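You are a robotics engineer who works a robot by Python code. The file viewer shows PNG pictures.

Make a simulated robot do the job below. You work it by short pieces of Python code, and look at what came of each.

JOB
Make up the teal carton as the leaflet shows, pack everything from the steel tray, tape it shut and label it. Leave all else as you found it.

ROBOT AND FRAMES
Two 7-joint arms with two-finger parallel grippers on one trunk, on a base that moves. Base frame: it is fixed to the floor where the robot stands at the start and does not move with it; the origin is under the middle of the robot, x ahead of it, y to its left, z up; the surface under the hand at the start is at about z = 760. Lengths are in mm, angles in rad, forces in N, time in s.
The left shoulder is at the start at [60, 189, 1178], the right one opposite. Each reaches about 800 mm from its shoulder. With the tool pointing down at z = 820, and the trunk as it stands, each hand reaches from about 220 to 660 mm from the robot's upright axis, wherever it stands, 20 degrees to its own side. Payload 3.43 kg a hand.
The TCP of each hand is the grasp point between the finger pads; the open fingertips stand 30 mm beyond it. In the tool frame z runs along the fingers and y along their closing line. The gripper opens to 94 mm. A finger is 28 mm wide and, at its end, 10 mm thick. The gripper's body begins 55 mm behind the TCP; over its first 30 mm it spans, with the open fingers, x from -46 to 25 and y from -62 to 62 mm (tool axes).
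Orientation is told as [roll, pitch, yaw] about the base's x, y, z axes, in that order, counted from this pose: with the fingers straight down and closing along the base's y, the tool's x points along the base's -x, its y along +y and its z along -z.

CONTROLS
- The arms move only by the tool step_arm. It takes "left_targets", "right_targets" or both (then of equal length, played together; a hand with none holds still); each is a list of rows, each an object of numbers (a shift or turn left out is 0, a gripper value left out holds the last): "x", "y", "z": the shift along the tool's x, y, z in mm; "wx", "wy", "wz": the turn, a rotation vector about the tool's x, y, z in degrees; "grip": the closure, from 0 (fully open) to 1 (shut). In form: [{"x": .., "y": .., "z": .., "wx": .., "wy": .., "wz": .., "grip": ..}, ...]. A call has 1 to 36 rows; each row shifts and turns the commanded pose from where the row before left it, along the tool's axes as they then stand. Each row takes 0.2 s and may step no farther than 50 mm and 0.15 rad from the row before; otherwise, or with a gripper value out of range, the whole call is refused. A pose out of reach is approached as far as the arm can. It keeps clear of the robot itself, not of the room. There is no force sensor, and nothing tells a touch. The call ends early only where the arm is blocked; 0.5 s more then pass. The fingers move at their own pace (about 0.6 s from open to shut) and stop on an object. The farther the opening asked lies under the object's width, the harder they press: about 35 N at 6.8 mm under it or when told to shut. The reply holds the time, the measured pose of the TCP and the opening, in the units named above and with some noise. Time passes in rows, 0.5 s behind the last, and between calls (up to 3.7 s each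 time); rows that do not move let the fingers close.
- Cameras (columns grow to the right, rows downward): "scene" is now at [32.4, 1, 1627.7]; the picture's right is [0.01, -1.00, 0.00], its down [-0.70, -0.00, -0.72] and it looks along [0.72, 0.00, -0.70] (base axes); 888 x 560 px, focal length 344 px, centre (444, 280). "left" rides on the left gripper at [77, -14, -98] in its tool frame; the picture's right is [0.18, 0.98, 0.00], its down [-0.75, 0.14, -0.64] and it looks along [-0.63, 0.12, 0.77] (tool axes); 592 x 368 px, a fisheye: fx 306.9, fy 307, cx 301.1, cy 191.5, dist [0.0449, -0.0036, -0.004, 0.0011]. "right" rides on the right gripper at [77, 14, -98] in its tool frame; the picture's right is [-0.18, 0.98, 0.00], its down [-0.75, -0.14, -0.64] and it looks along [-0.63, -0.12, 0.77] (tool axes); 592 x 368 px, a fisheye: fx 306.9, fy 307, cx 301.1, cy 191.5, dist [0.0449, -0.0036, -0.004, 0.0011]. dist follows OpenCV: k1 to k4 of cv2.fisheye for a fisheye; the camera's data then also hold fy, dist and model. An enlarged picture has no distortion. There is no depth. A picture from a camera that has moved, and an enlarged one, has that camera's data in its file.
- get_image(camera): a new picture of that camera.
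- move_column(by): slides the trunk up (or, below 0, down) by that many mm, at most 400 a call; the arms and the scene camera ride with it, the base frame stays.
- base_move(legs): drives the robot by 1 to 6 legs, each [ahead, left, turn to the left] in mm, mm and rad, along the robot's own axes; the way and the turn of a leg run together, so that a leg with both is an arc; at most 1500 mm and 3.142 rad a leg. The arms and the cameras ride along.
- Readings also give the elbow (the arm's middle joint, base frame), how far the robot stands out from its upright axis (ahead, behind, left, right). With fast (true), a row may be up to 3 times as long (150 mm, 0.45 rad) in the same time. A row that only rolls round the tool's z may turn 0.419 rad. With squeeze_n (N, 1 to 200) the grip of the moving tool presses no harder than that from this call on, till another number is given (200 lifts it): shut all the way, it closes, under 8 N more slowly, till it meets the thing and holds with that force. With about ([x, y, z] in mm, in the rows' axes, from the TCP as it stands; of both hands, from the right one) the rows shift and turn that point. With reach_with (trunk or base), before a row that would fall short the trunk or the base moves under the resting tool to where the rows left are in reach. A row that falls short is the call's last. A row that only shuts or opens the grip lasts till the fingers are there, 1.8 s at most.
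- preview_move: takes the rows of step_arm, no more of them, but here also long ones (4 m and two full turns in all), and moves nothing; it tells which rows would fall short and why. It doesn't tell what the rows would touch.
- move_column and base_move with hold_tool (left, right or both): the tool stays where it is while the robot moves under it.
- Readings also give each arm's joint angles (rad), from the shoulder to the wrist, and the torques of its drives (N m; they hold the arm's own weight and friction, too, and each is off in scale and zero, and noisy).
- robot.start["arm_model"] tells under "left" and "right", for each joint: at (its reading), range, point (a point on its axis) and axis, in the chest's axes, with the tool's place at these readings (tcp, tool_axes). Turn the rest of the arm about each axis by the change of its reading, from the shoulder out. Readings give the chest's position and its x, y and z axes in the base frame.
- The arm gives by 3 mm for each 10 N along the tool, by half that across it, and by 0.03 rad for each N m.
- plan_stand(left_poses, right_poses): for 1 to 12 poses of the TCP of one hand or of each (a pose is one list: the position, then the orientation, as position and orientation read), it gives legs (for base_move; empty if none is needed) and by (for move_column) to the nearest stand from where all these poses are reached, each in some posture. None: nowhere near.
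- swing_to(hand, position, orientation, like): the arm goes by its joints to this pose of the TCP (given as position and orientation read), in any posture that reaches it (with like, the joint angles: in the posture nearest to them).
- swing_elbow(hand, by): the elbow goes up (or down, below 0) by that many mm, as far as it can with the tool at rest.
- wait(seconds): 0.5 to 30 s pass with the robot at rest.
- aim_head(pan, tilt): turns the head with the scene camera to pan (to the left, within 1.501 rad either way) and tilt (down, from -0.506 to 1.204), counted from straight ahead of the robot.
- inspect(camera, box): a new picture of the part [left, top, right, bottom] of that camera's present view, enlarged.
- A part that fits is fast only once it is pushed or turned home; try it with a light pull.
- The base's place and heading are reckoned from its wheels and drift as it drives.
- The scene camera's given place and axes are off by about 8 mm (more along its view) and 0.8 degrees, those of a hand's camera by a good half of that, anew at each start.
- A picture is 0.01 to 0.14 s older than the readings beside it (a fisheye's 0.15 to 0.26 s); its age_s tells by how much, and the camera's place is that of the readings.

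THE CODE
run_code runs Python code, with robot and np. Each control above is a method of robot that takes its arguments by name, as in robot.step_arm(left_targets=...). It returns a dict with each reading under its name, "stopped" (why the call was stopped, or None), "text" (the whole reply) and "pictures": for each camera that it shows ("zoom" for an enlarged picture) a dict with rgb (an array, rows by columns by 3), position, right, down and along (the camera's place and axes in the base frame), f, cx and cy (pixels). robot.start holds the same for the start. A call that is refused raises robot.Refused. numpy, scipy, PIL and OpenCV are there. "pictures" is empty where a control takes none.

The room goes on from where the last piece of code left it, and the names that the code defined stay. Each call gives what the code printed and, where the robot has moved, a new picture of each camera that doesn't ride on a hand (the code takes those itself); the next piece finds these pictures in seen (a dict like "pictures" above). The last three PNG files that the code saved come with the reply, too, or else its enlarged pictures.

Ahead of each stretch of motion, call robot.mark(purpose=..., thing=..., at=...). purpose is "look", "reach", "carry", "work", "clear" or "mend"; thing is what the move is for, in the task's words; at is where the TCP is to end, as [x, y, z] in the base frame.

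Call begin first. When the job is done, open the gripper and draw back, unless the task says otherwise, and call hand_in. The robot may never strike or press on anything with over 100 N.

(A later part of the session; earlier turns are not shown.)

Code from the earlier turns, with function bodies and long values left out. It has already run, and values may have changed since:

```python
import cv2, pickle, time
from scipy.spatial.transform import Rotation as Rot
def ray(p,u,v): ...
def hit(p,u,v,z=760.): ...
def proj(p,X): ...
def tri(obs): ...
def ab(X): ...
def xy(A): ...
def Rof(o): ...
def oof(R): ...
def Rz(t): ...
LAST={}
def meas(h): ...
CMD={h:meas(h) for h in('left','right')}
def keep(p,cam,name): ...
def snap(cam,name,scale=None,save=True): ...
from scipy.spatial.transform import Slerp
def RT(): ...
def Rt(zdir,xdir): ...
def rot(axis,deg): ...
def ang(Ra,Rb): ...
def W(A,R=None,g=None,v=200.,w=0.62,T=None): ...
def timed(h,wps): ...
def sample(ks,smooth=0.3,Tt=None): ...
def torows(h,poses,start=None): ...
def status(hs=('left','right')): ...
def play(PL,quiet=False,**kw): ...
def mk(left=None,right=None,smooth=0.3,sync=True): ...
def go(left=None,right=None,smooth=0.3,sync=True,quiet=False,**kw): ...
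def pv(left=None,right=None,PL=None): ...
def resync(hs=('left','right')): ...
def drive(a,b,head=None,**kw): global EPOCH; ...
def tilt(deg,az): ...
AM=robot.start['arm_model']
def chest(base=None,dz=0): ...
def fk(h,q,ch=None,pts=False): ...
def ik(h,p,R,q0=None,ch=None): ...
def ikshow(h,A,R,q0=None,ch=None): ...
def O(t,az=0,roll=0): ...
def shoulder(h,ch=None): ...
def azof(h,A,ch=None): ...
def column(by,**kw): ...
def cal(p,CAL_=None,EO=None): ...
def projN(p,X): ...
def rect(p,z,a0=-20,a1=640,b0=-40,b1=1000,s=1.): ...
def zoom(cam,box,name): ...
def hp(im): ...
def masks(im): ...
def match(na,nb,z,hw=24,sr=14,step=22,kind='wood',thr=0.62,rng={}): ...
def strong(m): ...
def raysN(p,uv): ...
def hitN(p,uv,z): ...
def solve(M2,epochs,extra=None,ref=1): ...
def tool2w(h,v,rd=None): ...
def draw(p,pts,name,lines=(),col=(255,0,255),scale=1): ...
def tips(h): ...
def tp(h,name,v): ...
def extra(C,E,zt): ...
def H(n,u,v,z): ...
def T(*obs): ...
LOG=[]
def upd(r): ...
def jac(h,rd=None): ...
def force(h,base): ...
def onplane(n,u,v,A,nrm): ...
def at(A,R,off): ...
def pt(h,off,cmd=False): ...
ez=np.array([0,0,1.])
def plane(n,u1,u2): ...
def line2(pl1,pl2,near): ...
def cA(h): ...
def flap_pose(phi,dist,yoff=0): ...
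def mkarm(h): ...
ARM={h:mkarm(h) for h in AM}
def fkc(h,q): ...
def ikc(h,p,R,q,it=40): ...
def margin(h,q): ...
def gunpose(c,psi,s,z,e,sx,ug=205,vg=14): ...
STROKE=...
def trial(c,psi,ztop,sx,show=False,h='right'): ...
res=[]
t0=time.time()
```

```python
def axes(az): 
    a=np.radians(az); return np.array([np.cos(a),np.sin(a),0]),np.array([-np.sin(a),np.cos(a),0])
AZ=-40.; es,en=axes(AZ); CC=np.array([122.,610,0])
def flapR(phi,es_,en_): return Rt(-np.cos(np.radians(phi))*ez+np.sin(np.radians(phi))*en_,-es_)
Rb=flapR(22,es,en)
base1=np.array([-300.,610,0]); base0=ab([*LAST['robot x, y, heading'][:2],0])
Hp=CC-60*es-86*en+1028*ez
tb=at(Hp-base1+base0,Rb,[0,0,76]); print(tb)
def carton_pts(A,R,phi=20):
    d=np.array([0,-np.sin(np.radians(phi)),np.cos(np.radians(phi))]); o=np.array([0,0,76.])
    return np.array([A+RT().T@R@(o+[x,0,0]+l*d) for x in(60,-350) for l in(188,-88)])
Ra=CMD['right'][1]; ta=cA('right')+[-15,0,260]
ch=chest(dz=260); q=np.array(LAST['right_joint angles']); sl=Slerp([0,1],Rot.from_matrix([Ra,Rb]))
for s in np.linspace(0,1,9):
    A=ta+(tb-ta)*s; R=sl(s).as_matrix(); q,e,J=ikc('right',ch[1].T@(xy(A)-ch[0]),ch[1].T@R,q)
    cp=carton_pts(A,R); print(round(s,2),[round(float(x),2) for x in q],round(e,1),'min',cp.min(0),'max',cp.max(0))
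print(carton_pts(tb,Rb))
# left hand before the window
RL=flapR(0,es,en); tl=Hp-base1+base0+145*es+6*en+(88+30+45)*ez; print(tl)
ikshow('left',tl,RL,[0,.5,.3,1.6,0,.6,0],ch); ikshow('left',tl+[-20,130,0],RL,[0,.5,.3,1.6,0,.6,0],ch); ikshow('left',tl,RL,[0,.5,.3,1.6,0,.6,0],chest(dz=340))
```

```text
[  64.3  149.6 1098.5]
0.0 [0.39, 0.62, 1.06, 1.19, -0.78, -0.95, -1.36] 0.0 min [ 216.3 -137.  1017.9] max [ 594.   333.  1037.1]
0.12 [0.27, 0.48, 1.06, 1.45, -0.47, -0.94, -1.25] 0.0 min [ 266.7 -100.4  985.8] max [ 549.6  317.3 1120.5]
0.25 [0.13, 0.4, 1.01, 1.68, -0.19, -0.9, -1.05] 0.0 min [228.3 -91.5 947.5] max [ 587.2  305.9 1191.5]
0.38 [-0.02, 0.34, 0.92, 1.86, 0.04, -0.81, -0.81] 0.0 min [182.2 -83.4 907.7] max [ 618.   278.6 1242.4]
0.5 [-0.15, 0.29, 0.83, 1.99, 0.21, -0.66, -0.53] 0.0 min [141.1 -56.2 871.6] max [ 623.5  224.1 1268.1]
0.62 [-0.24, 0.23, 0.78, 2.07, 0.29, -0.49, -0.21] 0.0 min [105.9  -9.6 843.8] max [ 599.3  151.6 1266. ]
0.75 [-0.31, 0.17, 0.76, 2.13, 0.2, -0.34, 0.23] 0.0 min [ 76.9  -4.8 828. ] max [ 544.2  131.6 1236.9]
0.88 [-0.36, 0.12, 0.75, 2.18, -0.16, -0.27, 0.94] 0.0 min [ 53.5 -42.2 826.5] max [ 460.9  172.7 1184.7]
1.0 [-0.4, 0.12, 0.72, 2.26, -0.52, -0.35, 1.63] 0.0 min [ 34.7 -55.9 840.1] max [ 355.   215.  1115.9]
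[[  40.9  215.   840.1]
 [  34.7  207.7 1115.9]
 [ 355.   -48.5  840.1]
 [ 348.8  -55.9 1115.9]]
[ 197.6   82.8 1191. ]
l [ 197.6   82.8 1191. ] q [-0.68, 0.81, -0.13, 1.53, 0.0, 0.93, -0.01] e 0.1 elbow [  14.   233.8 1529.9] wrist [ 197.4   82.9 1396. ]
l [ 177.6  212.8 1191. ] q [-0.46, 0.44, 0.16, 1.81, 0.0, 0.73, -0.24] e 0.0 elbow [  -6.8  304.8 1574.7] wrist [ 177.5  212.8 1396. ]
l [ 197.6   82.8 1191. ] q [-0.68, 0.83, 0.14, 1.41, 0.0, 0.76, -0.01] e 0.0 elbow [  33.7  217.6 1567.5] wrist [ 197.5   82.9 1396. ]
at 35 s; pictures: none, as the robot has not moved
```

```python
base1=np.array([-290.,570,0]); tb=at(Hp-base1+base0,Rb,[0,0,76]); DZ=320
ch=chest(dz=DZ); ta=cA('right')+[-15,0,DZ]
def ss(x): x=np.clip(x,0,1); return x*x*(3-2*x)
def carry(s):
    p=88*np.clip(s/0.8,0,1); yaw=16-146*np.clip((s-0.05)/0.95,0,1)
    return ta+(tb-ta)*np.array([np.clip(s/0.8,0,1),s,s]),O(66-p,yaw,-90)
print(ang(carry(1)[1],Rb))
q=np.array(LAST['right_joint angles'])
for s in np.linspace(0,1,21):
    A,R=carry(s); q,e,J=ikc('right',ch[1].T@(xy(A)-ch[0]),ch[1].T@R,q)
    cp=carton_pts(A,R); print(round(s,2),[round(float(x),2) for x in q],round(e,1),'min',cp.min(0),'max',cp.max(0),cp[3])
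tl=Hp-base1+base0+145*es+6*en+(88+30+45)*ez
ikshow('left',tl,RL,[0,.5,.3,1.6,0,.6,0],ch)
```

```text
2.4201808080186403e-16
0.0 [0.39, 0.62, 1.06, 1.19, -0.78, -0.95, -1.36] 0.0 min [ 216.3 -137.  1077.9] max [ 594.   333.  1097.1] [ 216.3  257.1 1097.1]
0.05 [0.36, 0.55, 1.04, 1.32, -0.75, -0.87, -1.39] 0.0 min [ 196.9 -124.4 1052.3] max [ 571.5  344.7 1097.8] [ 196.9  269.7 1097.8]
0.1 [0.26, 0.47, 1.03, 1.46, -0.47, -0.79, -1.47] 0.0 min [ 222.8 -110.5 1027.3] max [ 545.9  333.7 1098.8] [ 222.8  295.2 1098.8]
0.15 [0.15, 0.42, 1.0, 1.58, -0.19, -0.72, -1.54] 0.0 min [ 250.2  -94.9 1003.2] max [ 513.2  317.9 1099.9] [ 250.2  315.  1099.9]
0.2 [0.05, 0.4, 0.93, 1.67, 0.09, -0.64, -1.59] 0.0 min [ 227.9 -108.3  980.1] max [ 524.5  329.1 1101.1] [ 278.3  329.1 1101.1]
0.25 [-0.05, 0.42, 0.84, 1.75, 0.37, -0.55, -1.65] 0.0 min [ 202.1 -119.1  958.3] max [ 534.   337.3 1102.6] [ 306.4  337.3 1102.6]
0.3 [-0.13, 0.45, 0.73, 1.82, 0.65, -0.46, -1.72] 0.0 min [ 177.3 -123.6  938. ] max [ 537.4  339.5 1104.1] [ 333.7  339.5 1104.1]
0.35 [-0.18, 0.51, 0.59, 1.9, 0.93, -0.38, -1.82] 0.0 min [ 153.8 -120.9  919.3] max [ 535.5  335.8 1105.7] [ 359.4  335.8 1105.7]
0.4 [-0.22, 0.59, 0.43, 1.98, 1.22, -0.31, -1.94] 0.0 min [ 131.6 -110.6  902.4] max [ 528.8  326.5 1107.5] [ 382.8  326.5 1107.5]
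0.45 [-0.24, 0.67, 0.26, 2.07, 1.53, -0.25, -2.08] 0.0 min [110.8 -92.7 887.4] max [ 518.2  311.9 1109.2] [ 403.1  311.9 1109.2]
0.5 [-0.25, 0.73, 0.13, 2.15, 1.88, -0.19, -2.29] 0.0 min [ 91.4 -67.4 874.4] max [ 504.7  292.2 1111. ] [ 419.5  292.2 1111. ]
0.55 [-0.25, 0.77, 0.03, 2.22, 2.34, -0.13, -2.61] 0.0 min [ 73.3 -35.4 863.7] max [ 489.2  268.1 1112.8] [ 431.3  268.1 1112.8]
0.6 [-0.25, 0.89, -0.21, 2.38, 2.84, -0.07, -2.98] 7.7 min [ 56.5   2.3 855.2] max [ 472.6  240.2 1114.5] [ 438.   240.2 1114.5]
0.65 [-0.24, 0.71, 0.14, 2.24, 1.07, 0.11, -1.08] 0.0 min [ 40.8  44.3 849. ] max [ 455.5  209.2 1116.2] [ 439.   209.2 1116.2]
0.7 [-0.23, 0.45, 0.58, 2.05, 1.36, 0.19, -1.24] 0.0 min [ 26.2  89.3 845.2] max [ 438.4  175.8 1117.8] [ 433.8  175.8 1117.8]
0.75 [-0.22, 0.26, 0.88, 1.94, 1.6, 0.28, -1.34] 0.0 min [ 11.9 124.1 843.8] max [ 422.2  152.3 1119.3] [ 422.2  141.  1119.3]
0.8 [-0.23, 0.13, 1.07, 1.92, 1.9, 0.37, -1.5] 0.0 min [ -0.8 105.6 844.8] max [ 405.4  181.1 1120.6] [ 403.8  105.6 1120.6]
0.85 [-0.31, 0.1, 1.11, 1.91, 2.13, 0.37, -1.52] 0.0 min [  4.3  72.3 843.6] max [ 399.3  201.1 1119.5] [ 396.5   72.3 1119.5]
0.9 [-0.4, 0.07, 1.15, 1.9, 2.35, 0.36, -1.52] 0.0 min [ 10.4  40.5 842.5] max [ 387.1  220.1 1118.3] [ 383.1   40.5 1118.3]
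0.95 [-0.5, 0.05, 1.18, 1.88, 2.58, 0.35, -1.52] 0.0 min [ 17.2  10.8 841.3] max [ 368.8  238.1 1117.1] [ 363.7   10.8 1117.1]
1.0 [-0.59, 0.06, 1.17, 1.87, 2.83, 0.35, -1.54] 0.0 min [ 24.7 -15.9 840.1] max [ 345.   255.  1115.9] [ 338.8  -15.9 1115.9]
l [ 187.6  122.8 1191. ] q [-0.63, 0.69, 0.17, 1.57, 0.0, 0.71, -0.07] e 0.0 elbow [  24.   242.9 1578.3] wrist [ 187.5  122.9 1396. ]
at 35 s; pictures: none, as the robot has not moved
```

```python
def toch(A,R,ch): return ch[1].T@(xy(A)-ch[0]),ch[1].T@R
def fkt(h,q,ch=None):
    ch=ch or chest(); p,R,J,_=fkc(h,np.array(q,float)); return ab(ch[1]@p+ch[0]),ch[1]@R
qa,_,_=ikc('right',*toch(ta,Ra,ch),np.array(LAST['right_joint angles']))
qb,e,_=ikc('right',*toch(tb,Rb,ch),np.array([-0.4,0.12,0.72,2.26,-0.52,-0.35,1.63])); print(qb.round(2).tolist(),e)
def jpath(qa,qb,s,lead):
    w=np.array([np.clip((s-a)/(b-a),0,1) for a,b in lead]); return qa+(qb-qa)*w
lead=[(0,1),(0,.7),(0,.7),(0,.7),(0,1),(0,.7),(.1,1)]
for s in np.linspace(0,1,11):
    A,R=fkt('right',jpath(qa,qb,s,lead),ch); cp=carton_pts(A,R); print(round(s,2),A,'min',cp.min(0),'max',cp.max(0),cp[2],cp[3])
```

```text
[-0.59, 0.28, 0.9, 2.05, -0.23, -0.46, 1.52] 1.2957667809727187e-13
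0.0 [ 330.4  -74.3 1121.9] min [ 216.3 -137.  1077.9] max [ 594.   333.  1097.2] [ 481.   333.  1077.9] [ 216.3  257.1 1097.2]
0.1 [ 315.4  -30.6 1114.2] min [ 188.1  -93.3 1042.6] max [ 572.2  381.7 1103.5] [ 446.5  381.7 1056.7] [ 188.1  296.7 1103.5]
0.2 [ 292.5   10.2 1107.4] min [219.1 -43.5 989.2] max [ 532.2  406.5 1198.9] [ 474.9  406.5 1118.3] [ 219.1  341.4 1198.9]
0.3 [ 262.3   46.7 1101.8] min [230.    5.5 937.5] max [ 512.2  401.6 1268.8] [ 512.2  401.6 1147. ] [ 268.8  355.8 1268.8]
0.4 [ 225.6   77.6 1097.9] min [178.1  51.1 892.8] max [ 545.7  371.6 1303.6] [ 545.7  371.6 1138.3] [ 326.4  344.1 1303.6]
0.5 [ 183.5  101.9 1095.9] min [124.5  91.3 859. ] max [ 561.6  320.  1301.6] [ 561.6  320.  1095.6] [ 378.1  309.9 1301.6]
0.6 [ 137.1  118.7 1096.1] min [ 72.4 117.9 838.7] max [ 548.2  255.9 1268.9] [ 548.2  249.4 1029.8] [ 410.5  255.9 1268.9]
0.7 [  88.   127.2 1098.8] min [ 24.4 127.  832.1] max [ 499.1  184.2 1218. ] [499.1 161.9 956.5] [ 413.6  184.2 1218. ]
0.8 [  78.7  149.  1098.7] min [ 22.5  94.4 831.8] max [ 473.7  186.3 1190.6] [473.7  94.4 921.4] [ 415.9  113.2 1190.6]
0.9 [  67.4  169.8 1098.6] min [ 22.9  35.7 834.5] max [ 421.4  219.5 1155.5] [421.4  35.7 881.4] [ 390.6   44.3 1155.5]
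1.0 [  54.3  189.6 1098.5] min [ 24.7 -15.9 840.1] max [ 344.9  255.  1116. ] [344.9  -8.5 840.1] [ 338.8  -15.9 1116. ]
at 35 s; pictures: none, as the robot has not moved
```

```python
print('shelf',T(('s0',602,125),('s3',475,82)),T(('s0',602,132),('s3',475,89)))
upd(robot.aim_head(pan=0.0,tilt=0.85))
robot.mark(purpose='clear',thing='teal carton',at=xy([190,530,875]).tolist())
go(left=[W(cA('left')+[-5,0,35],v=120),W([330,290,872],v=230),W([190,530,875],RL,g=0.7,v=230)])
robot.mark(purpose='carry',thing='teal carton',at=xy(tb).tolist())
go(right=[W(cA('right')+[-15,0,12],v=60)],quiet=True)
column(DZ)
snap('right','r7')
```

```text
shelf (array([ 396.5,  -33.5, 1358.6]), [2.4, 2.4]) (array([ 387.8,  -31.6, 1349. ]), [0.9, 0.9])
L [188.6 529.7 871.3] err [-1.4 -0.3 -3.7] rot [-0.2 -0.   0.1] w 28.0 q [0.38, 0.43, 0.42, 1.7, 0.01, 0.59, -1.07] tq [-0.61, -12.93, -8.1, -3.48, 0.04, -0.14, 0.08]
None chest [-230.9  200.9 1376.6] [-950.0, 40.0]
L [ 190.6  529.1 1192.7] err [0. 0. 0.] rot [0. 0. 0.] w 28.0 q [0.38, 0.46, 0.36, 1.74, 0.01, 0.59, -1.07] tq [-0.34, -13.45, -8.33, -3.15, 0.02, -0.03, 0.0]
R [ 333.   -73.9 1133.1] err [0. 0. 0.] rot [0. 0. 0.] w 6.9 q [0.4, 0.54, 1.13, 1.15, -0.81, -0.92, -1.32] tq [-0.36, -11.43, -8.97, -3.25, 0.26, -1.95, 0.24]
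at 46 s; pictures: scene, r7.png
```

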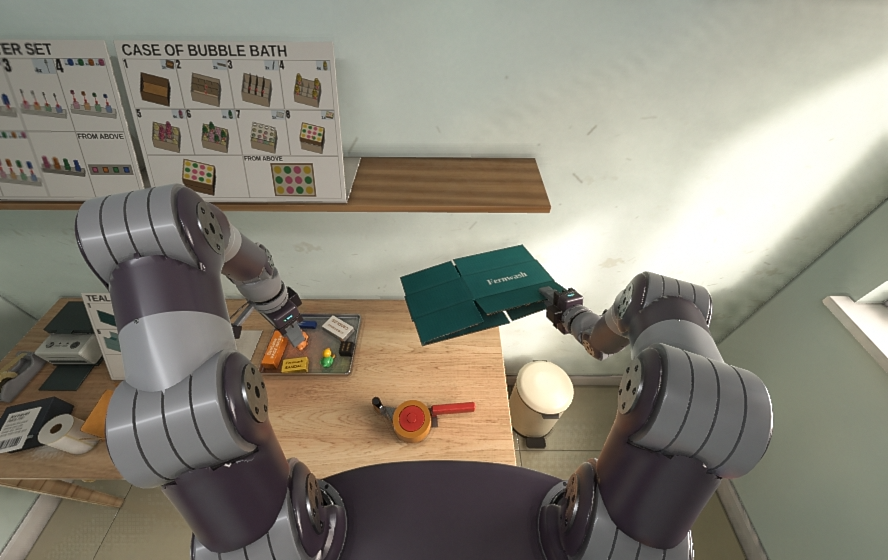

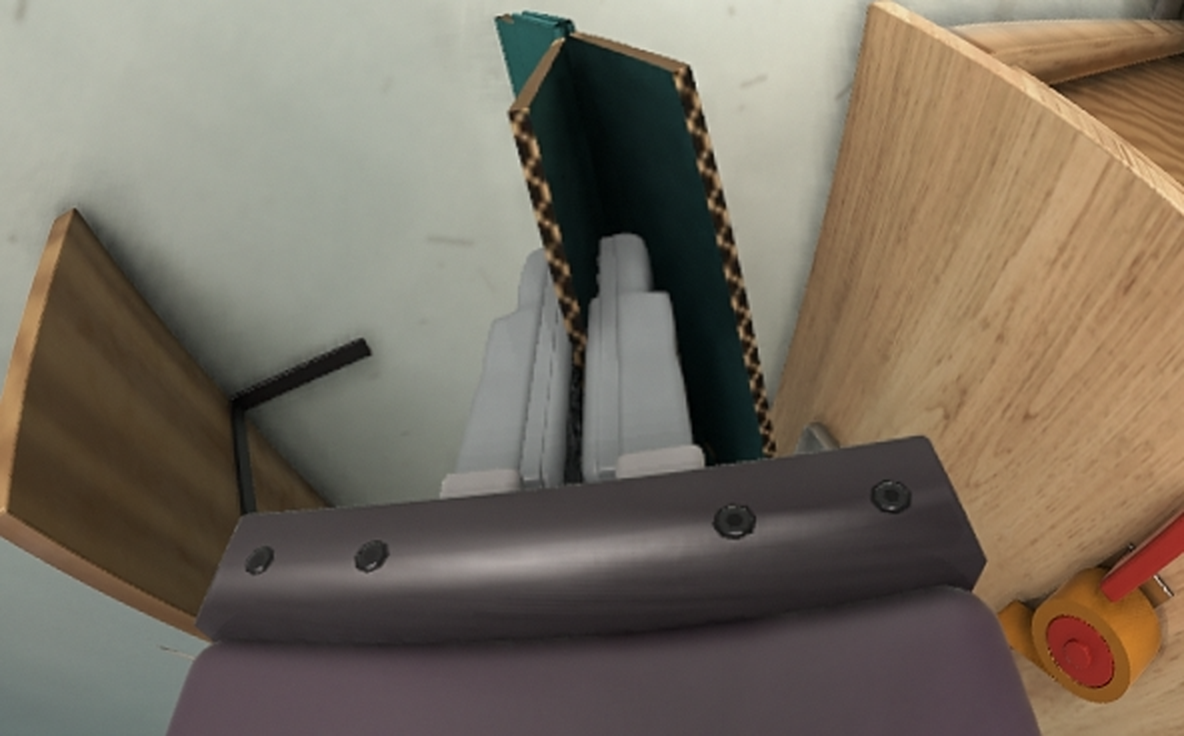

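```python
ch=chest(); qa,_,_=ikc('right',*toch(cA('right'),CMD['right'][1],ch),np.array(LAST['right_joint angles']))
qb,e,_=ikc('right',*toch(tb,Rb,ch),np.array([-0.4,0.12,0.72,2.26,-0.52,-0.35,1.63]))
lead=[(0,1),(0,.7),(0,.7),(0,.7),(0,1),(0,.7),(.18,1)]
Rw=[]
for s in np.linspace(0.05,1,20):
    A,R=fkt('right',jpath(qa,qb,s,lead),ch); Rw.append(W(A,R,v=170,w=0.6)); cp=carton_pts(A,R)
print(max(carton_pts(ab(w['p']),w['R'])[:,2].max() for w in Rw),max(carton_pts(ab(w['p']),w['R'])[:,0].max() for w in Rw))
pv(right=Rw)
```

```text
1296.8940824866 586.8607530481763
rows 27 every row is in reach
at 46 s; pictures: scene
```

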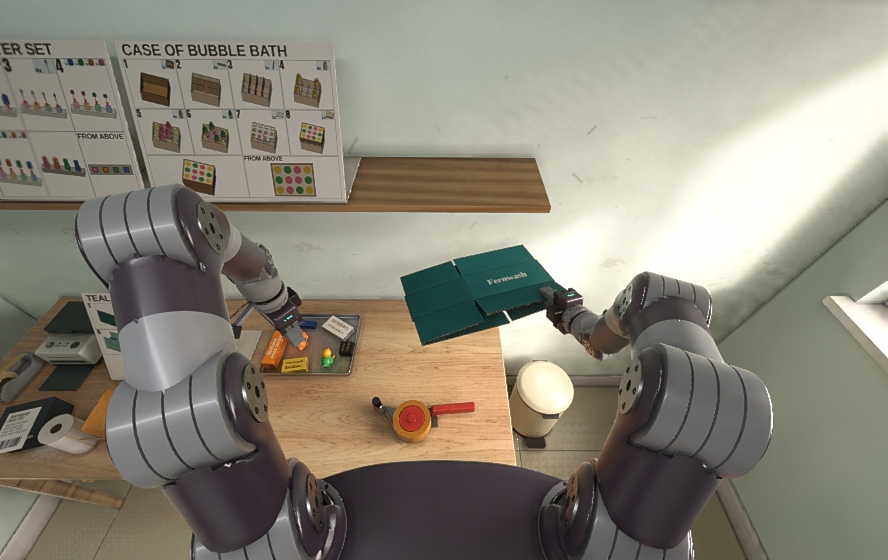

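```python
go(right=Rw)
snap('right','r7'); snap('left','l7')
```

```text
R [  53.1  189.  1098. ] err [-1.3 -0.6 -0.5] rot [ 0.2  0.1 -0.1] w 6.8 q [-0.58, 0.33, 0.81, 2.12, -0.23, -0.5, 1.51] tq [-0.3, -7.99, -6.87, -1.08, 0.06, -0.74, -0.13]
at 52 s; pictures: scene, r7.png, l7.png
```

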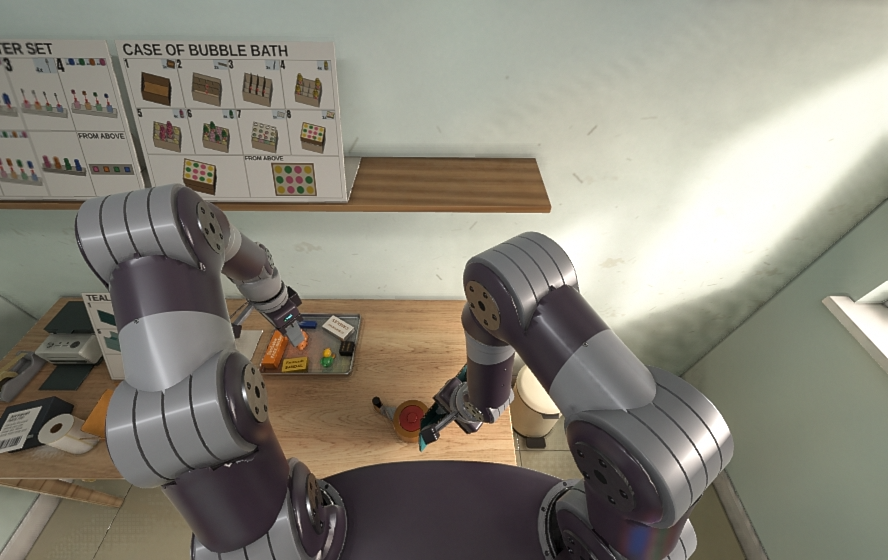

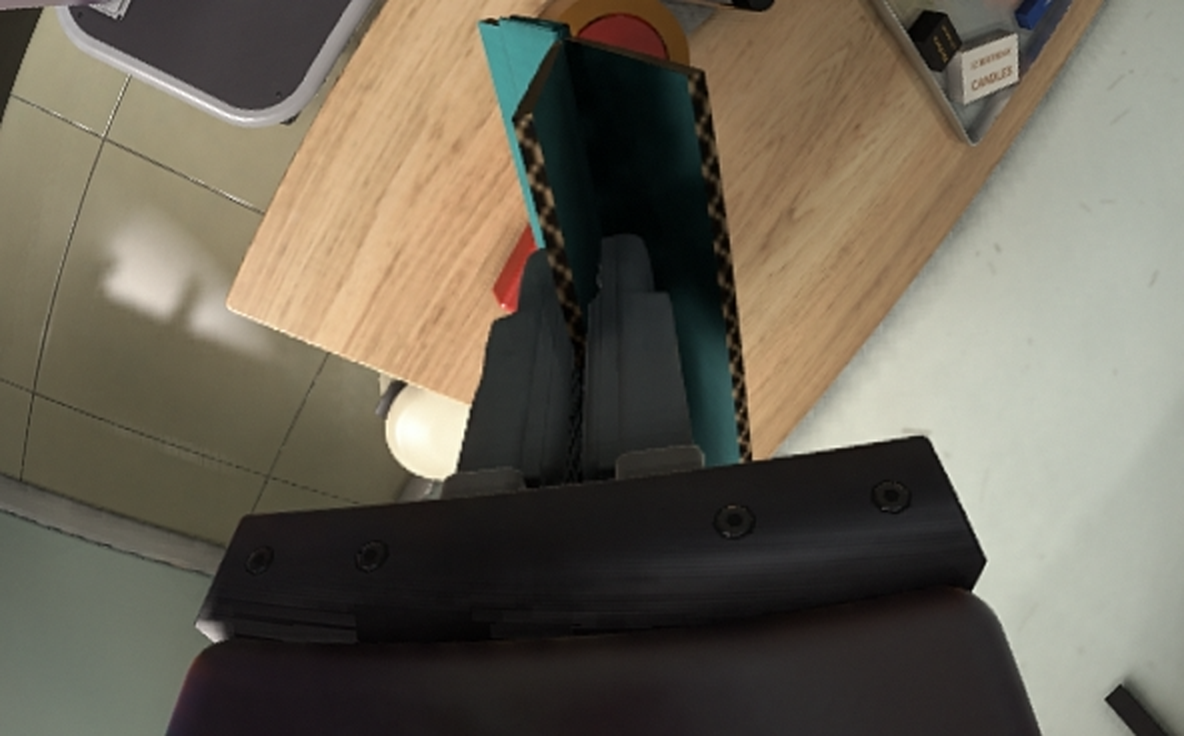

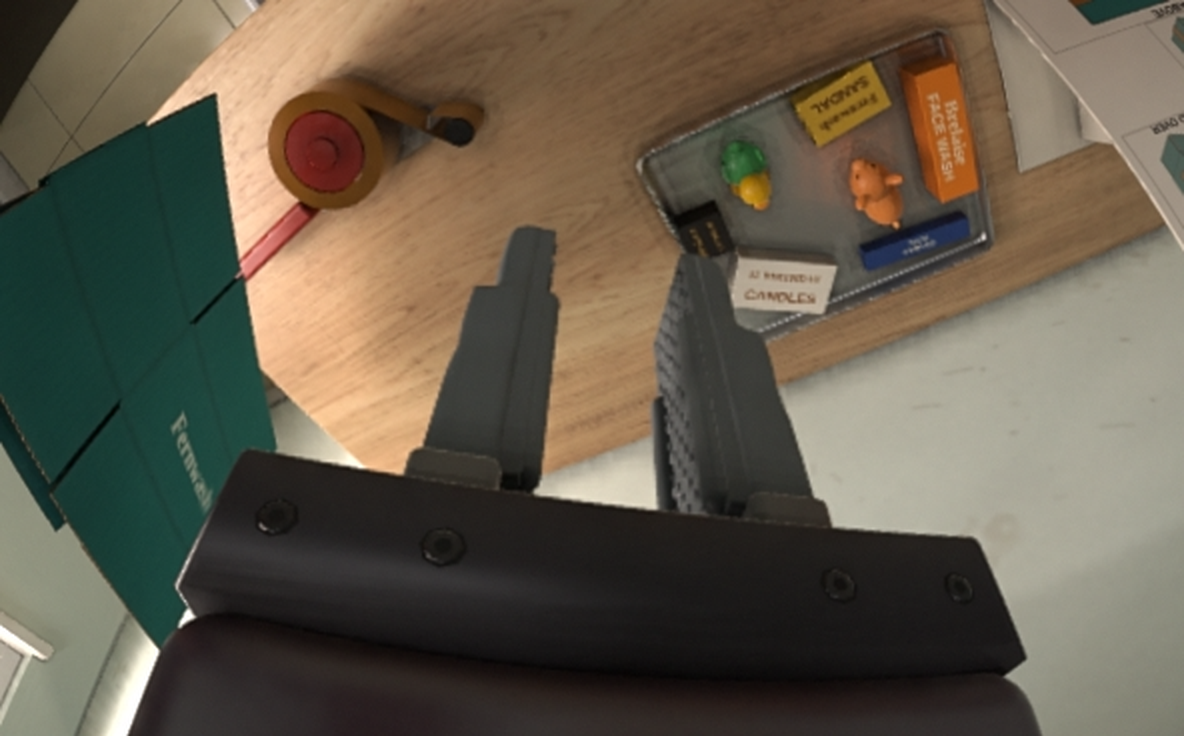

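```python
zoom('left',[0,30,160,330],'lz3')
print(T(('r7',239,10),('l7',108.5,47)))
print(carton_pts(ab(meas('right')[0]),meas('right')[1],22))
Hp0=pt('right',[0,0,76]); print('hinge',Hp0)
for n,uv in dict(nearbot=(108.5,47),botslot=(120,139),botslot_in=(96,161),topslot_in=(60,202),topslot=(24.5,242.5),farbot=(138,224),Bf_end=(30,264)).items():
    X=onplane('l7',*uv,Hp0+8*en,en); print(n,X,'s',round((X-Hp0)@es,1),'z',round(X[2]-Hp0[2],1))
```

```text
(array([ 39.4, 256.7, 839.4]), [0.1, 0.1])
[[  24.9  250.3  839.8]
 [  25.6  249.4 1115.8]
 [ 338.4  -13.9  838.2]
 [ 339.1  -14.8 1114.2]]
hinge [  71.2  211.  1027.6]
nearbot [ 37.6 249.7 829.3] s -50.6 z -198.2
botslot [176.5 133.1 826.9] s 130.7 z -200.7
botslot_in [168.4 139.9 916. ] s 120.1 z -111.5
topslot_in [ 163.7  143.9 1027.1] s 114.0 z -0.5
topslot [ 155.8  150.5 1115.2] s 103.6 z 87.6
farbot [360.6 -21.3 825.6] s 371.0 z -202.0
Bf_end [ 179.7  130.5 1126.1] s 134.8 z 98.5
at 52 s; pictures: lz3.png
```

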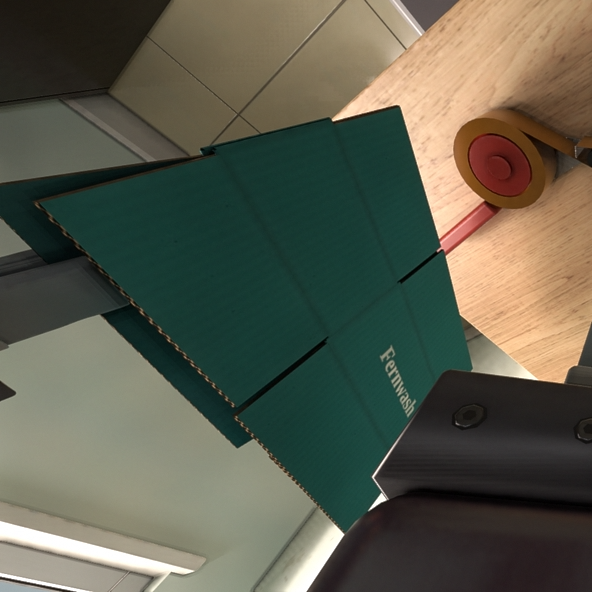

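```python
tl=Hp0+145*es+4*en+(88+30+22)*ez; print(tl)
robot.mark(purpose='reach',thing='teal carton',at=xy(tl).tolist())
Lw=[W(tl+70*en+15*ez,RL,v=230),W(tl,RL,g=0.79,v=120)]
pv(left=Lw); go(left=Lw)
snap('left','l7'); snap('left','l7'); snap('right','r7')
```

```text
[ 184.9  120.9 1167.6]
rows 13 every row is in reach
L [ 183.9  122.4 1167.6] err [-0.9  1.5  0. ] rot [-0.2  0.1 -0. ] w 20.8 q [-0.64, 0.66, 0.31, 1.49, 0.0, 0.67, -0.06] tq [-0.15, -15.49, -8.81, -3.98, 0.13, -0.07, 0.03]
at 55 s; pictures: scene, l7.png, r7.png
```

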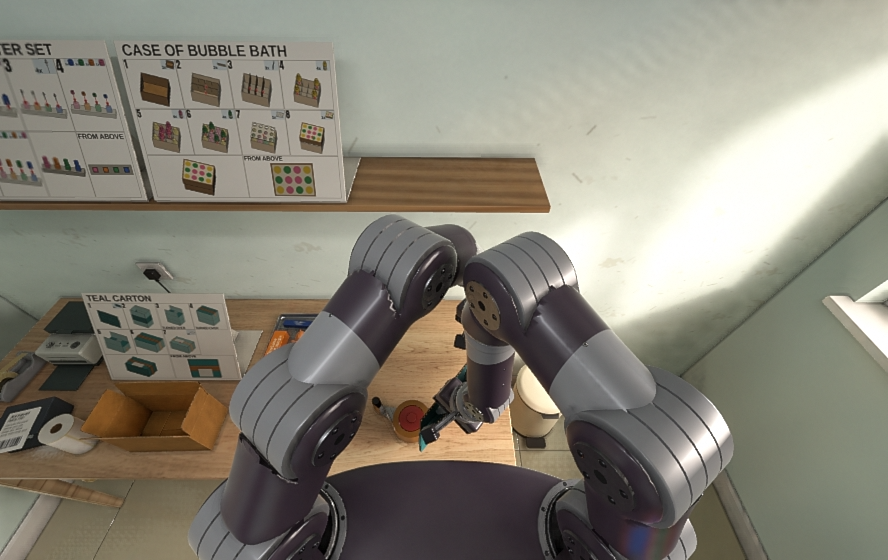

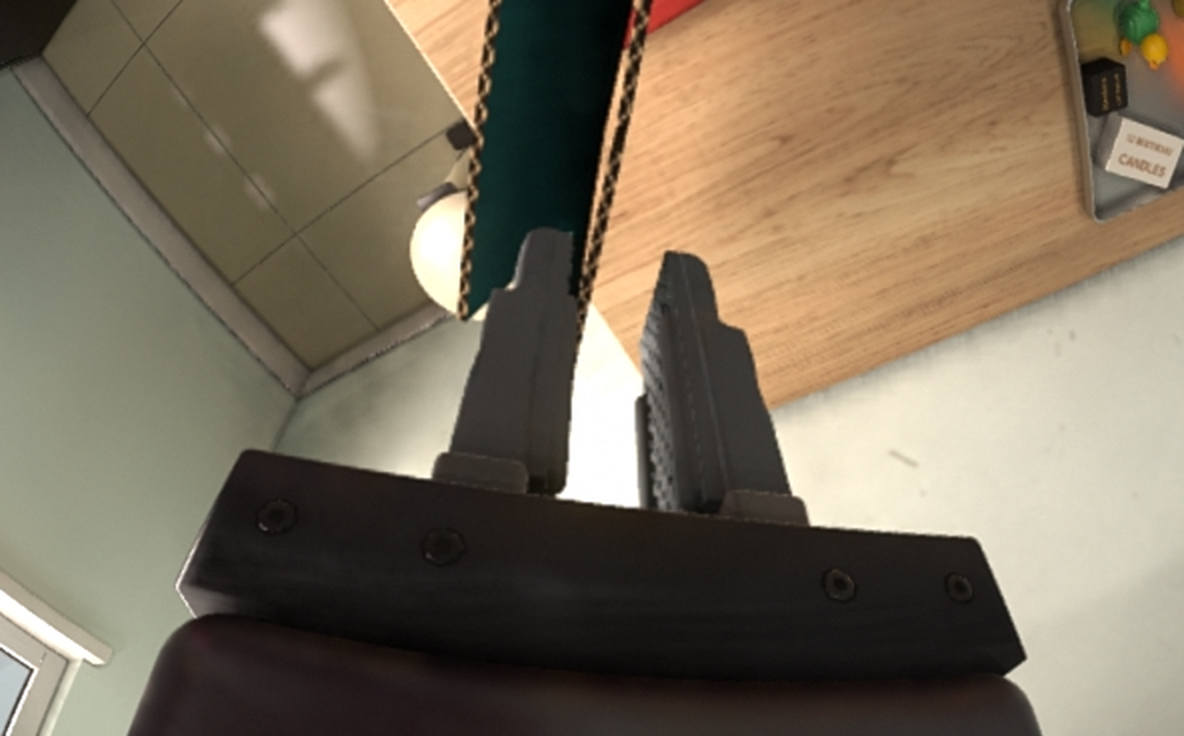

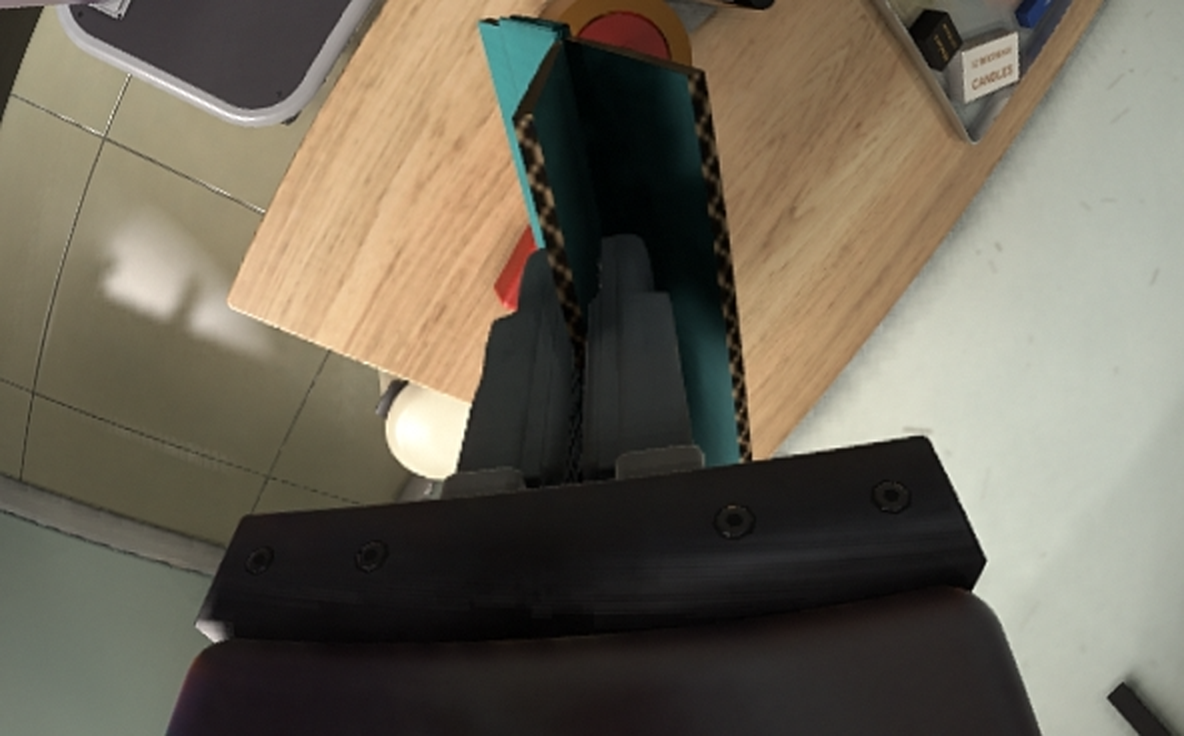

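```python
def sn(X,o): return np.array([(X-o)@es,(X-o)@en,X[2]-o[2]])
zoom('left',[210,0,350,180],'lz3')
for n,uv,z in[('C0',(320,1),1115),('C1',(304,100),1115),('C2',(290.5,167),1115),('B0',(246.5,1),1109),('Bend',(232,159),1109)]: print(n,sn(H('l7',*uv,z),Hp0))
print('tips',sn(pt('left',[0,0,30]),Hp0))
```

```text
C0 [78.6 -2.3 87.4]
C1 [129.9   0.3  87.4]
C2 [173.9   0.6  87.4]
B0 [ 85.  -36.5  81.4]
Bend [179.  -35.9  81.4]
tips [143.3   4.4 110. ]
at 55 s; pictures: lz3.png
```

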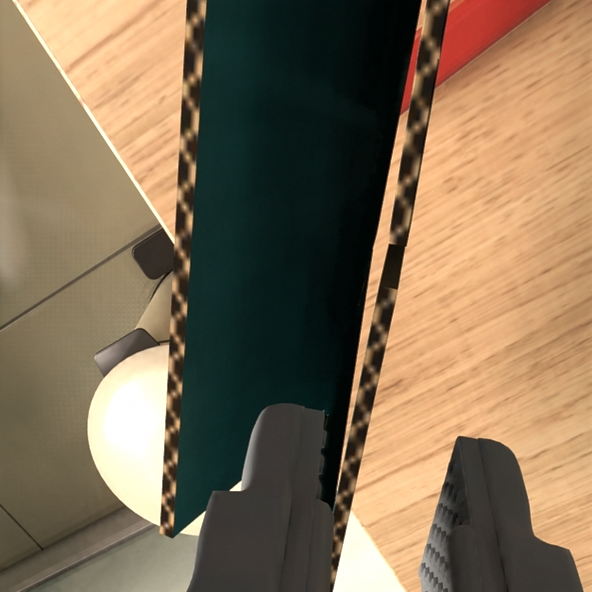

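```python
tl2=cA('left')+np.array([0,0,-57.])-2.5*en+4*es
robot.mark(purpose='reach',thing='teal carton',at=xy(tl2).tolist())
go(left=[W(cA('left')-2.5*en+4*es-15*ez,v=60),W(tl2,v=60),W(None,g=1,T=0.5)],smooth=0.15)
status(['right'])
snap('left','l7'); snap('right','r7')
```

```text
L [ 185.2  116.6 1110.4] err [-1.1  0.3 -0.2] rot [ 0.  -0.4 -0.4] w 7.2 q [-0.65, 0.79, 0.35, 1.42, -0.01, 0.57, -0.04] tq [-1.09, -16.05, -8.87, -3.93, 0.31, -0.27, 0.15]
R [  54.4  187.  1099.9] err [ 0.1 -2.6  1.4] rot [ 0.3  0.2 -0.2] w 6.8 q [-0.58, 0.33, 0.81, 2.12, -0.23, -0.5, 1.51] tq [-1.13, -8.16, -7.11, -1.61, -0.09, -1.13, -0.21]
at 59 s; pictures: scene, l7.png, r7.png
```

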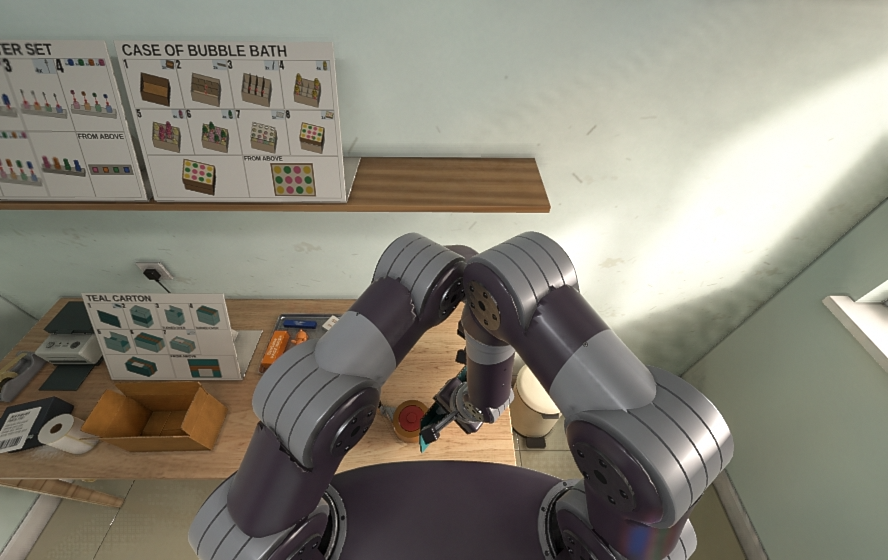

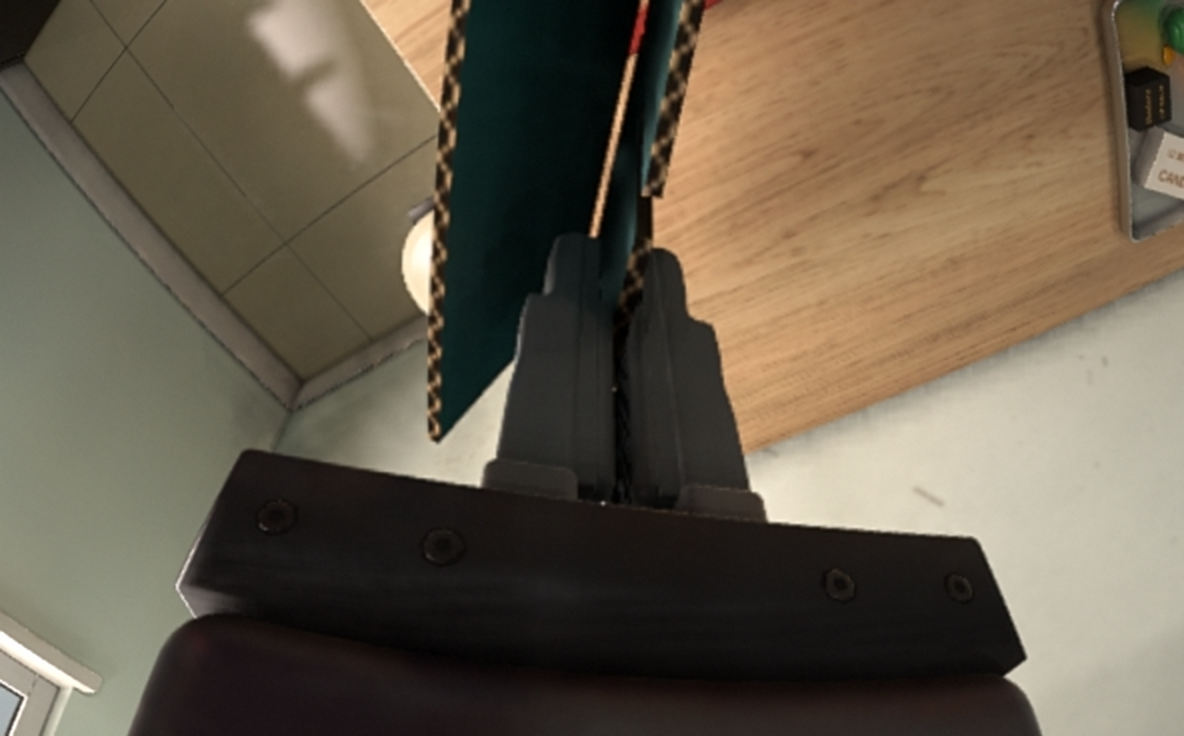

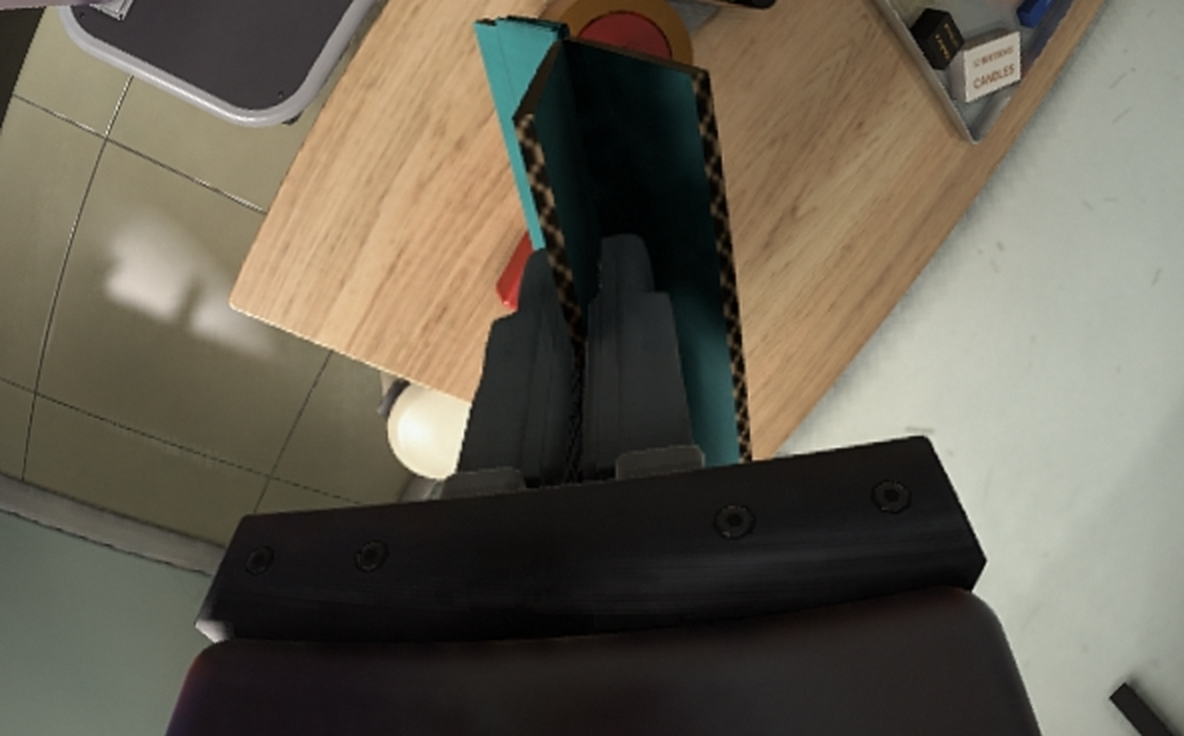

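```python
Wd=169.; pl0=cA('left'); th0=2.
def openp(th): return pl0+Wd*((np.cos(np.radians(th))-np.cos(np.radians(th0)))*es+(np.sin(np.radians(th))-np.sin(np.radians(th0)))*en)
robot.mark(purpose='work',thing='teal carton',at=xy(openp(90)).tolist())
go(left=[W(openp(t),v=70) for t in(10,20,30,38,45)]); status(['right'])
snap('left','l7'); snap('right','r7')
```

```text
L [ 222.6  235.7 1109.7] err [ 1.1  0.6 -0.9] rot [-0.2 -0.6 -0. ] w 7.1 q [-0.37, 0.7, 0.41, 1.53, -0.0, 0.48, -0.32] tq [-0.15, -14.02, -6.73, -1.53, -0.09, 0.76, -0.08]
R [  52.8  188.  1099. ] err [-1.5 -1.6  0.5] rot [-0.2  0.3  0.3] w 6.8 q [-0.59, 0.33, 0.81, 2.12, -0.23, -0.49, 1.5] tq [0.81, -8.26, -7.48, -2.0, 0.46, -1.17, 0.2]
at 62 s; pictures: scene, l7.png, r7.png
```

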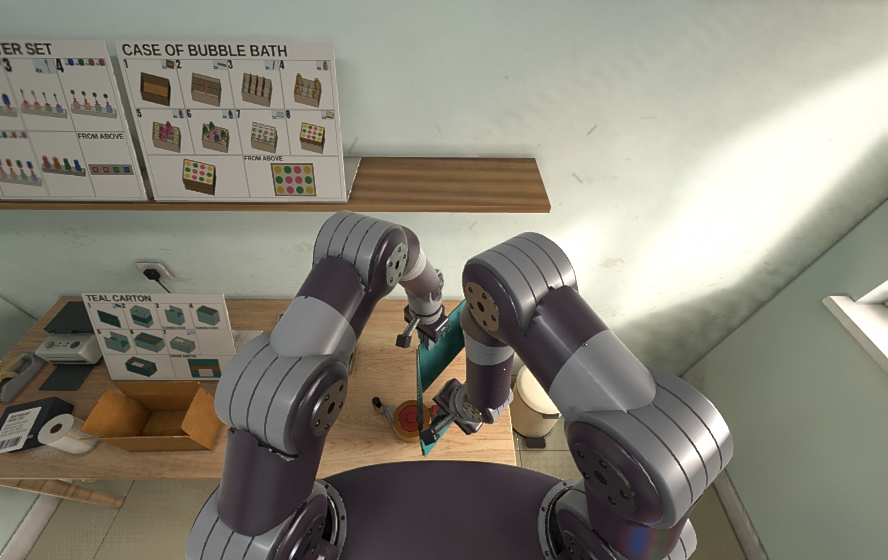

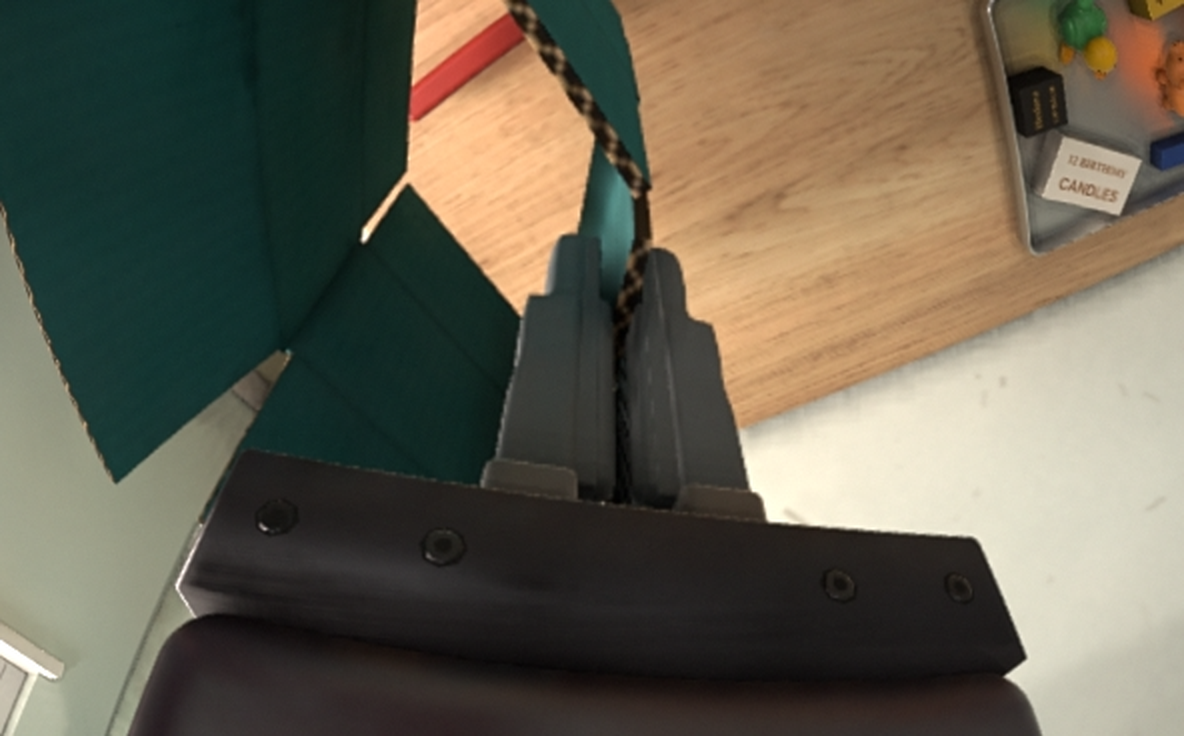

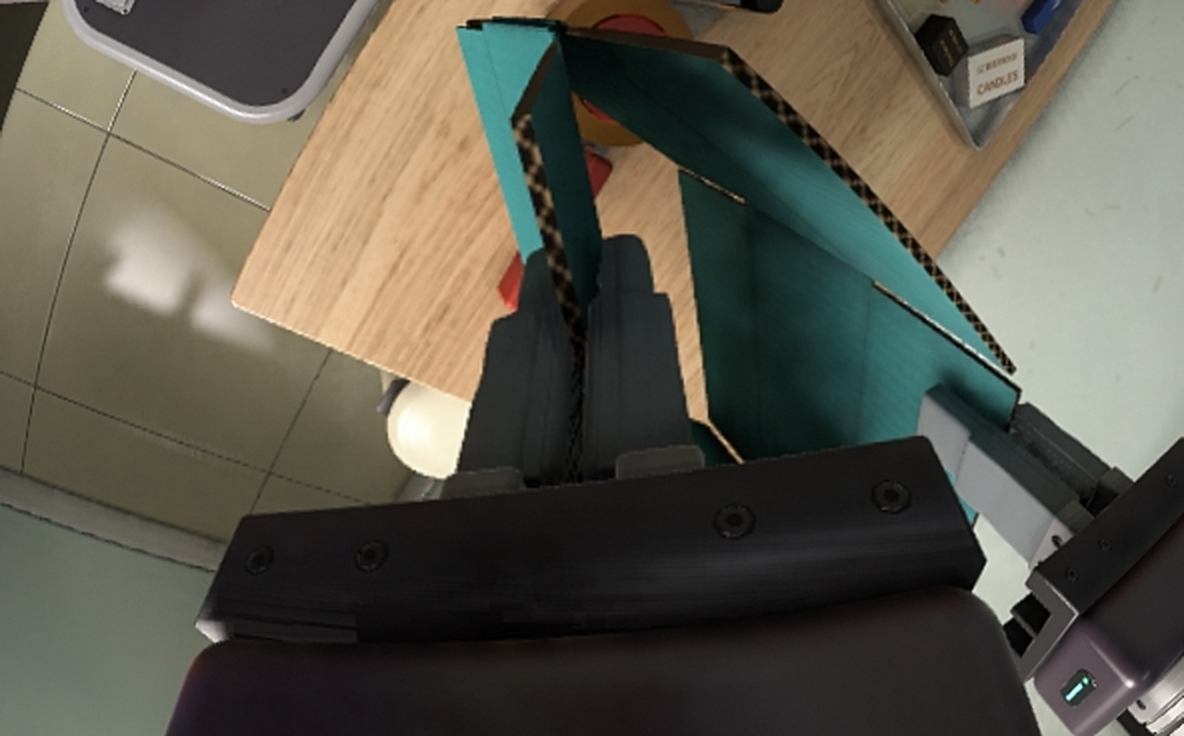

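```python
Wd=171.5
go(left=[W(openp(t),v=80) for t in(55,65,75,83,90)]); status(['right'])
# gravity model from free readings
def links(h,q):
    m=ARM[h]; R=np.eye(3); Rs=[]; d=np.array(q)-m['at']
    for i in range(7):
        R=R@(np.eye(3)+np.sin(d[i])*m['K'][i]+(1-np.cos(d[i]))*m['K2'][i]); Rs.append(R)
    return Rs
def greg(h,q):
    q=np.array(q,float); p,Rt_,J,AX=fkc(h,q); g=np.array([0,0,9.81])
    dirs=[(1,J[2]-J[1]),(2,J[3]-J[2]),(3,J[4]-J[3]),(3,J[5]-J[4]),(5,Rt_[:,2]),(6,Rt_[:,0]),(6,Rt_[:,1])]
    dirs+=[(k,np.cross(AX[1],dirs[k-1][1])) for k in(1,2)]
    Y=np.zeros((7,len(dirs)))
    for c,(k,v) in enumerate(dirs):
        v=v/np.linalg.norm(v)
        for j in range(k+1): Y[j,c]=AX[j]@np.cross(v,g)
    return Y
for i,l in enumerate(LOG): print(i,round(l['t'],1),end=' | ')
```

```text
L [ 162.3  354.7 1110.7] err [0.9 1.4 0.1] rot [-0.2 -0.8 -0.1] w 7.1 q [-0.1, 0.48, 0.56, 1.84, 0.01, 0.24, -0.6] tq [-1.14, -11.11, -6.0, -0.91, -0.07, 0.74, 0.04]
R [  53.2  188.4 1099. ] err [-1.1 -1.3  0.5] rot [-0.2  0.5 -0. ] w 6.9 q [-0.59, 0.33, 0.81, 2.12, -0.24, -0.49, 1.51] tq [0.19, -8.44, -8.03, -2.07, 0.29, -1.54, 0.13]
0 14.4 | 1 15.0 | 2 17.2 | 3 18.7 | 4 20.3 | 5 21.5 | 6 22.8 | 7 24.7 | 8 26.6 | 9 28.7 | 10 30.2 | 11 32.0 | 12 33.0 | 13 34.8 | 14 36.8 | 15 40.4 | 16 41.5 | 17 45.7 | 18 52.2 | 19 55.2 | 20 59.0 | 21 61.6 | 22 64.2 |
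at 64 s; pictures: scene
```

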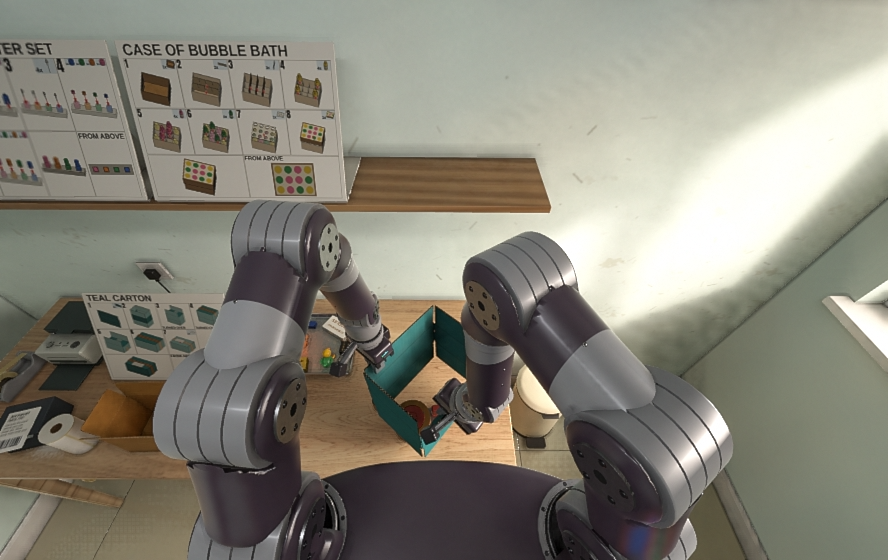

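```python
Wd=172.5
go(left=[W(openp(t),v=90) for t in(98,106,114,122)]); status(['right'])
go(left=[W(openp(t),v=90) for t in(114,106,98,90)]); status(['right'])
```

```text
L [  73.2  394.8 1110.3] err [-1.2  1.3 -0.3] rot [-0.1 -0.8 -0. ] w 7.1 q [0.02, 0.31, 0.69, 2.12, 0.02, 0.01, -0.74] tq [-0.3, -9.63, -5.31, 0.23, -0.04, 0.5, 0.01]
R [  52.7  188.7 1099.3] err [-1.7 -0.9  0.8] rot [-0.2  0.4 -0. ] w 6.8 q [-0.59, 0.33, 0.81, 2.12, -0.24, -0.49, 1.51] tq [-0.01, -8.63, -7.17, -1.6, 0.27, -1.26, 0.06]
L [ 161.7  355.4 1110.7] err [0.4 0.6 0.1] rot [ 0.4  0.2 -0.1] w 7.1 q [-0.1, 0.49, 0.56, 1.83, -0.03, 0.27, -0.56] tq [-0.61, -12.88, -6.73, -1.59, 0.19, -0.17, -0.07]
R [  52.9  188.2 1099.7] err [-1.5 -1.4  1.2] rot [-0.6 -0.4 -0.1] w 6.8 q [-0.6, 0.32, 0.82, 2.12, -0.18, -0.49, 1.48] tq [-0.01, -8.0, -7.61, -1.83, -0.02, -1.07, 0.25]
at 68 s; pictures: scene
```

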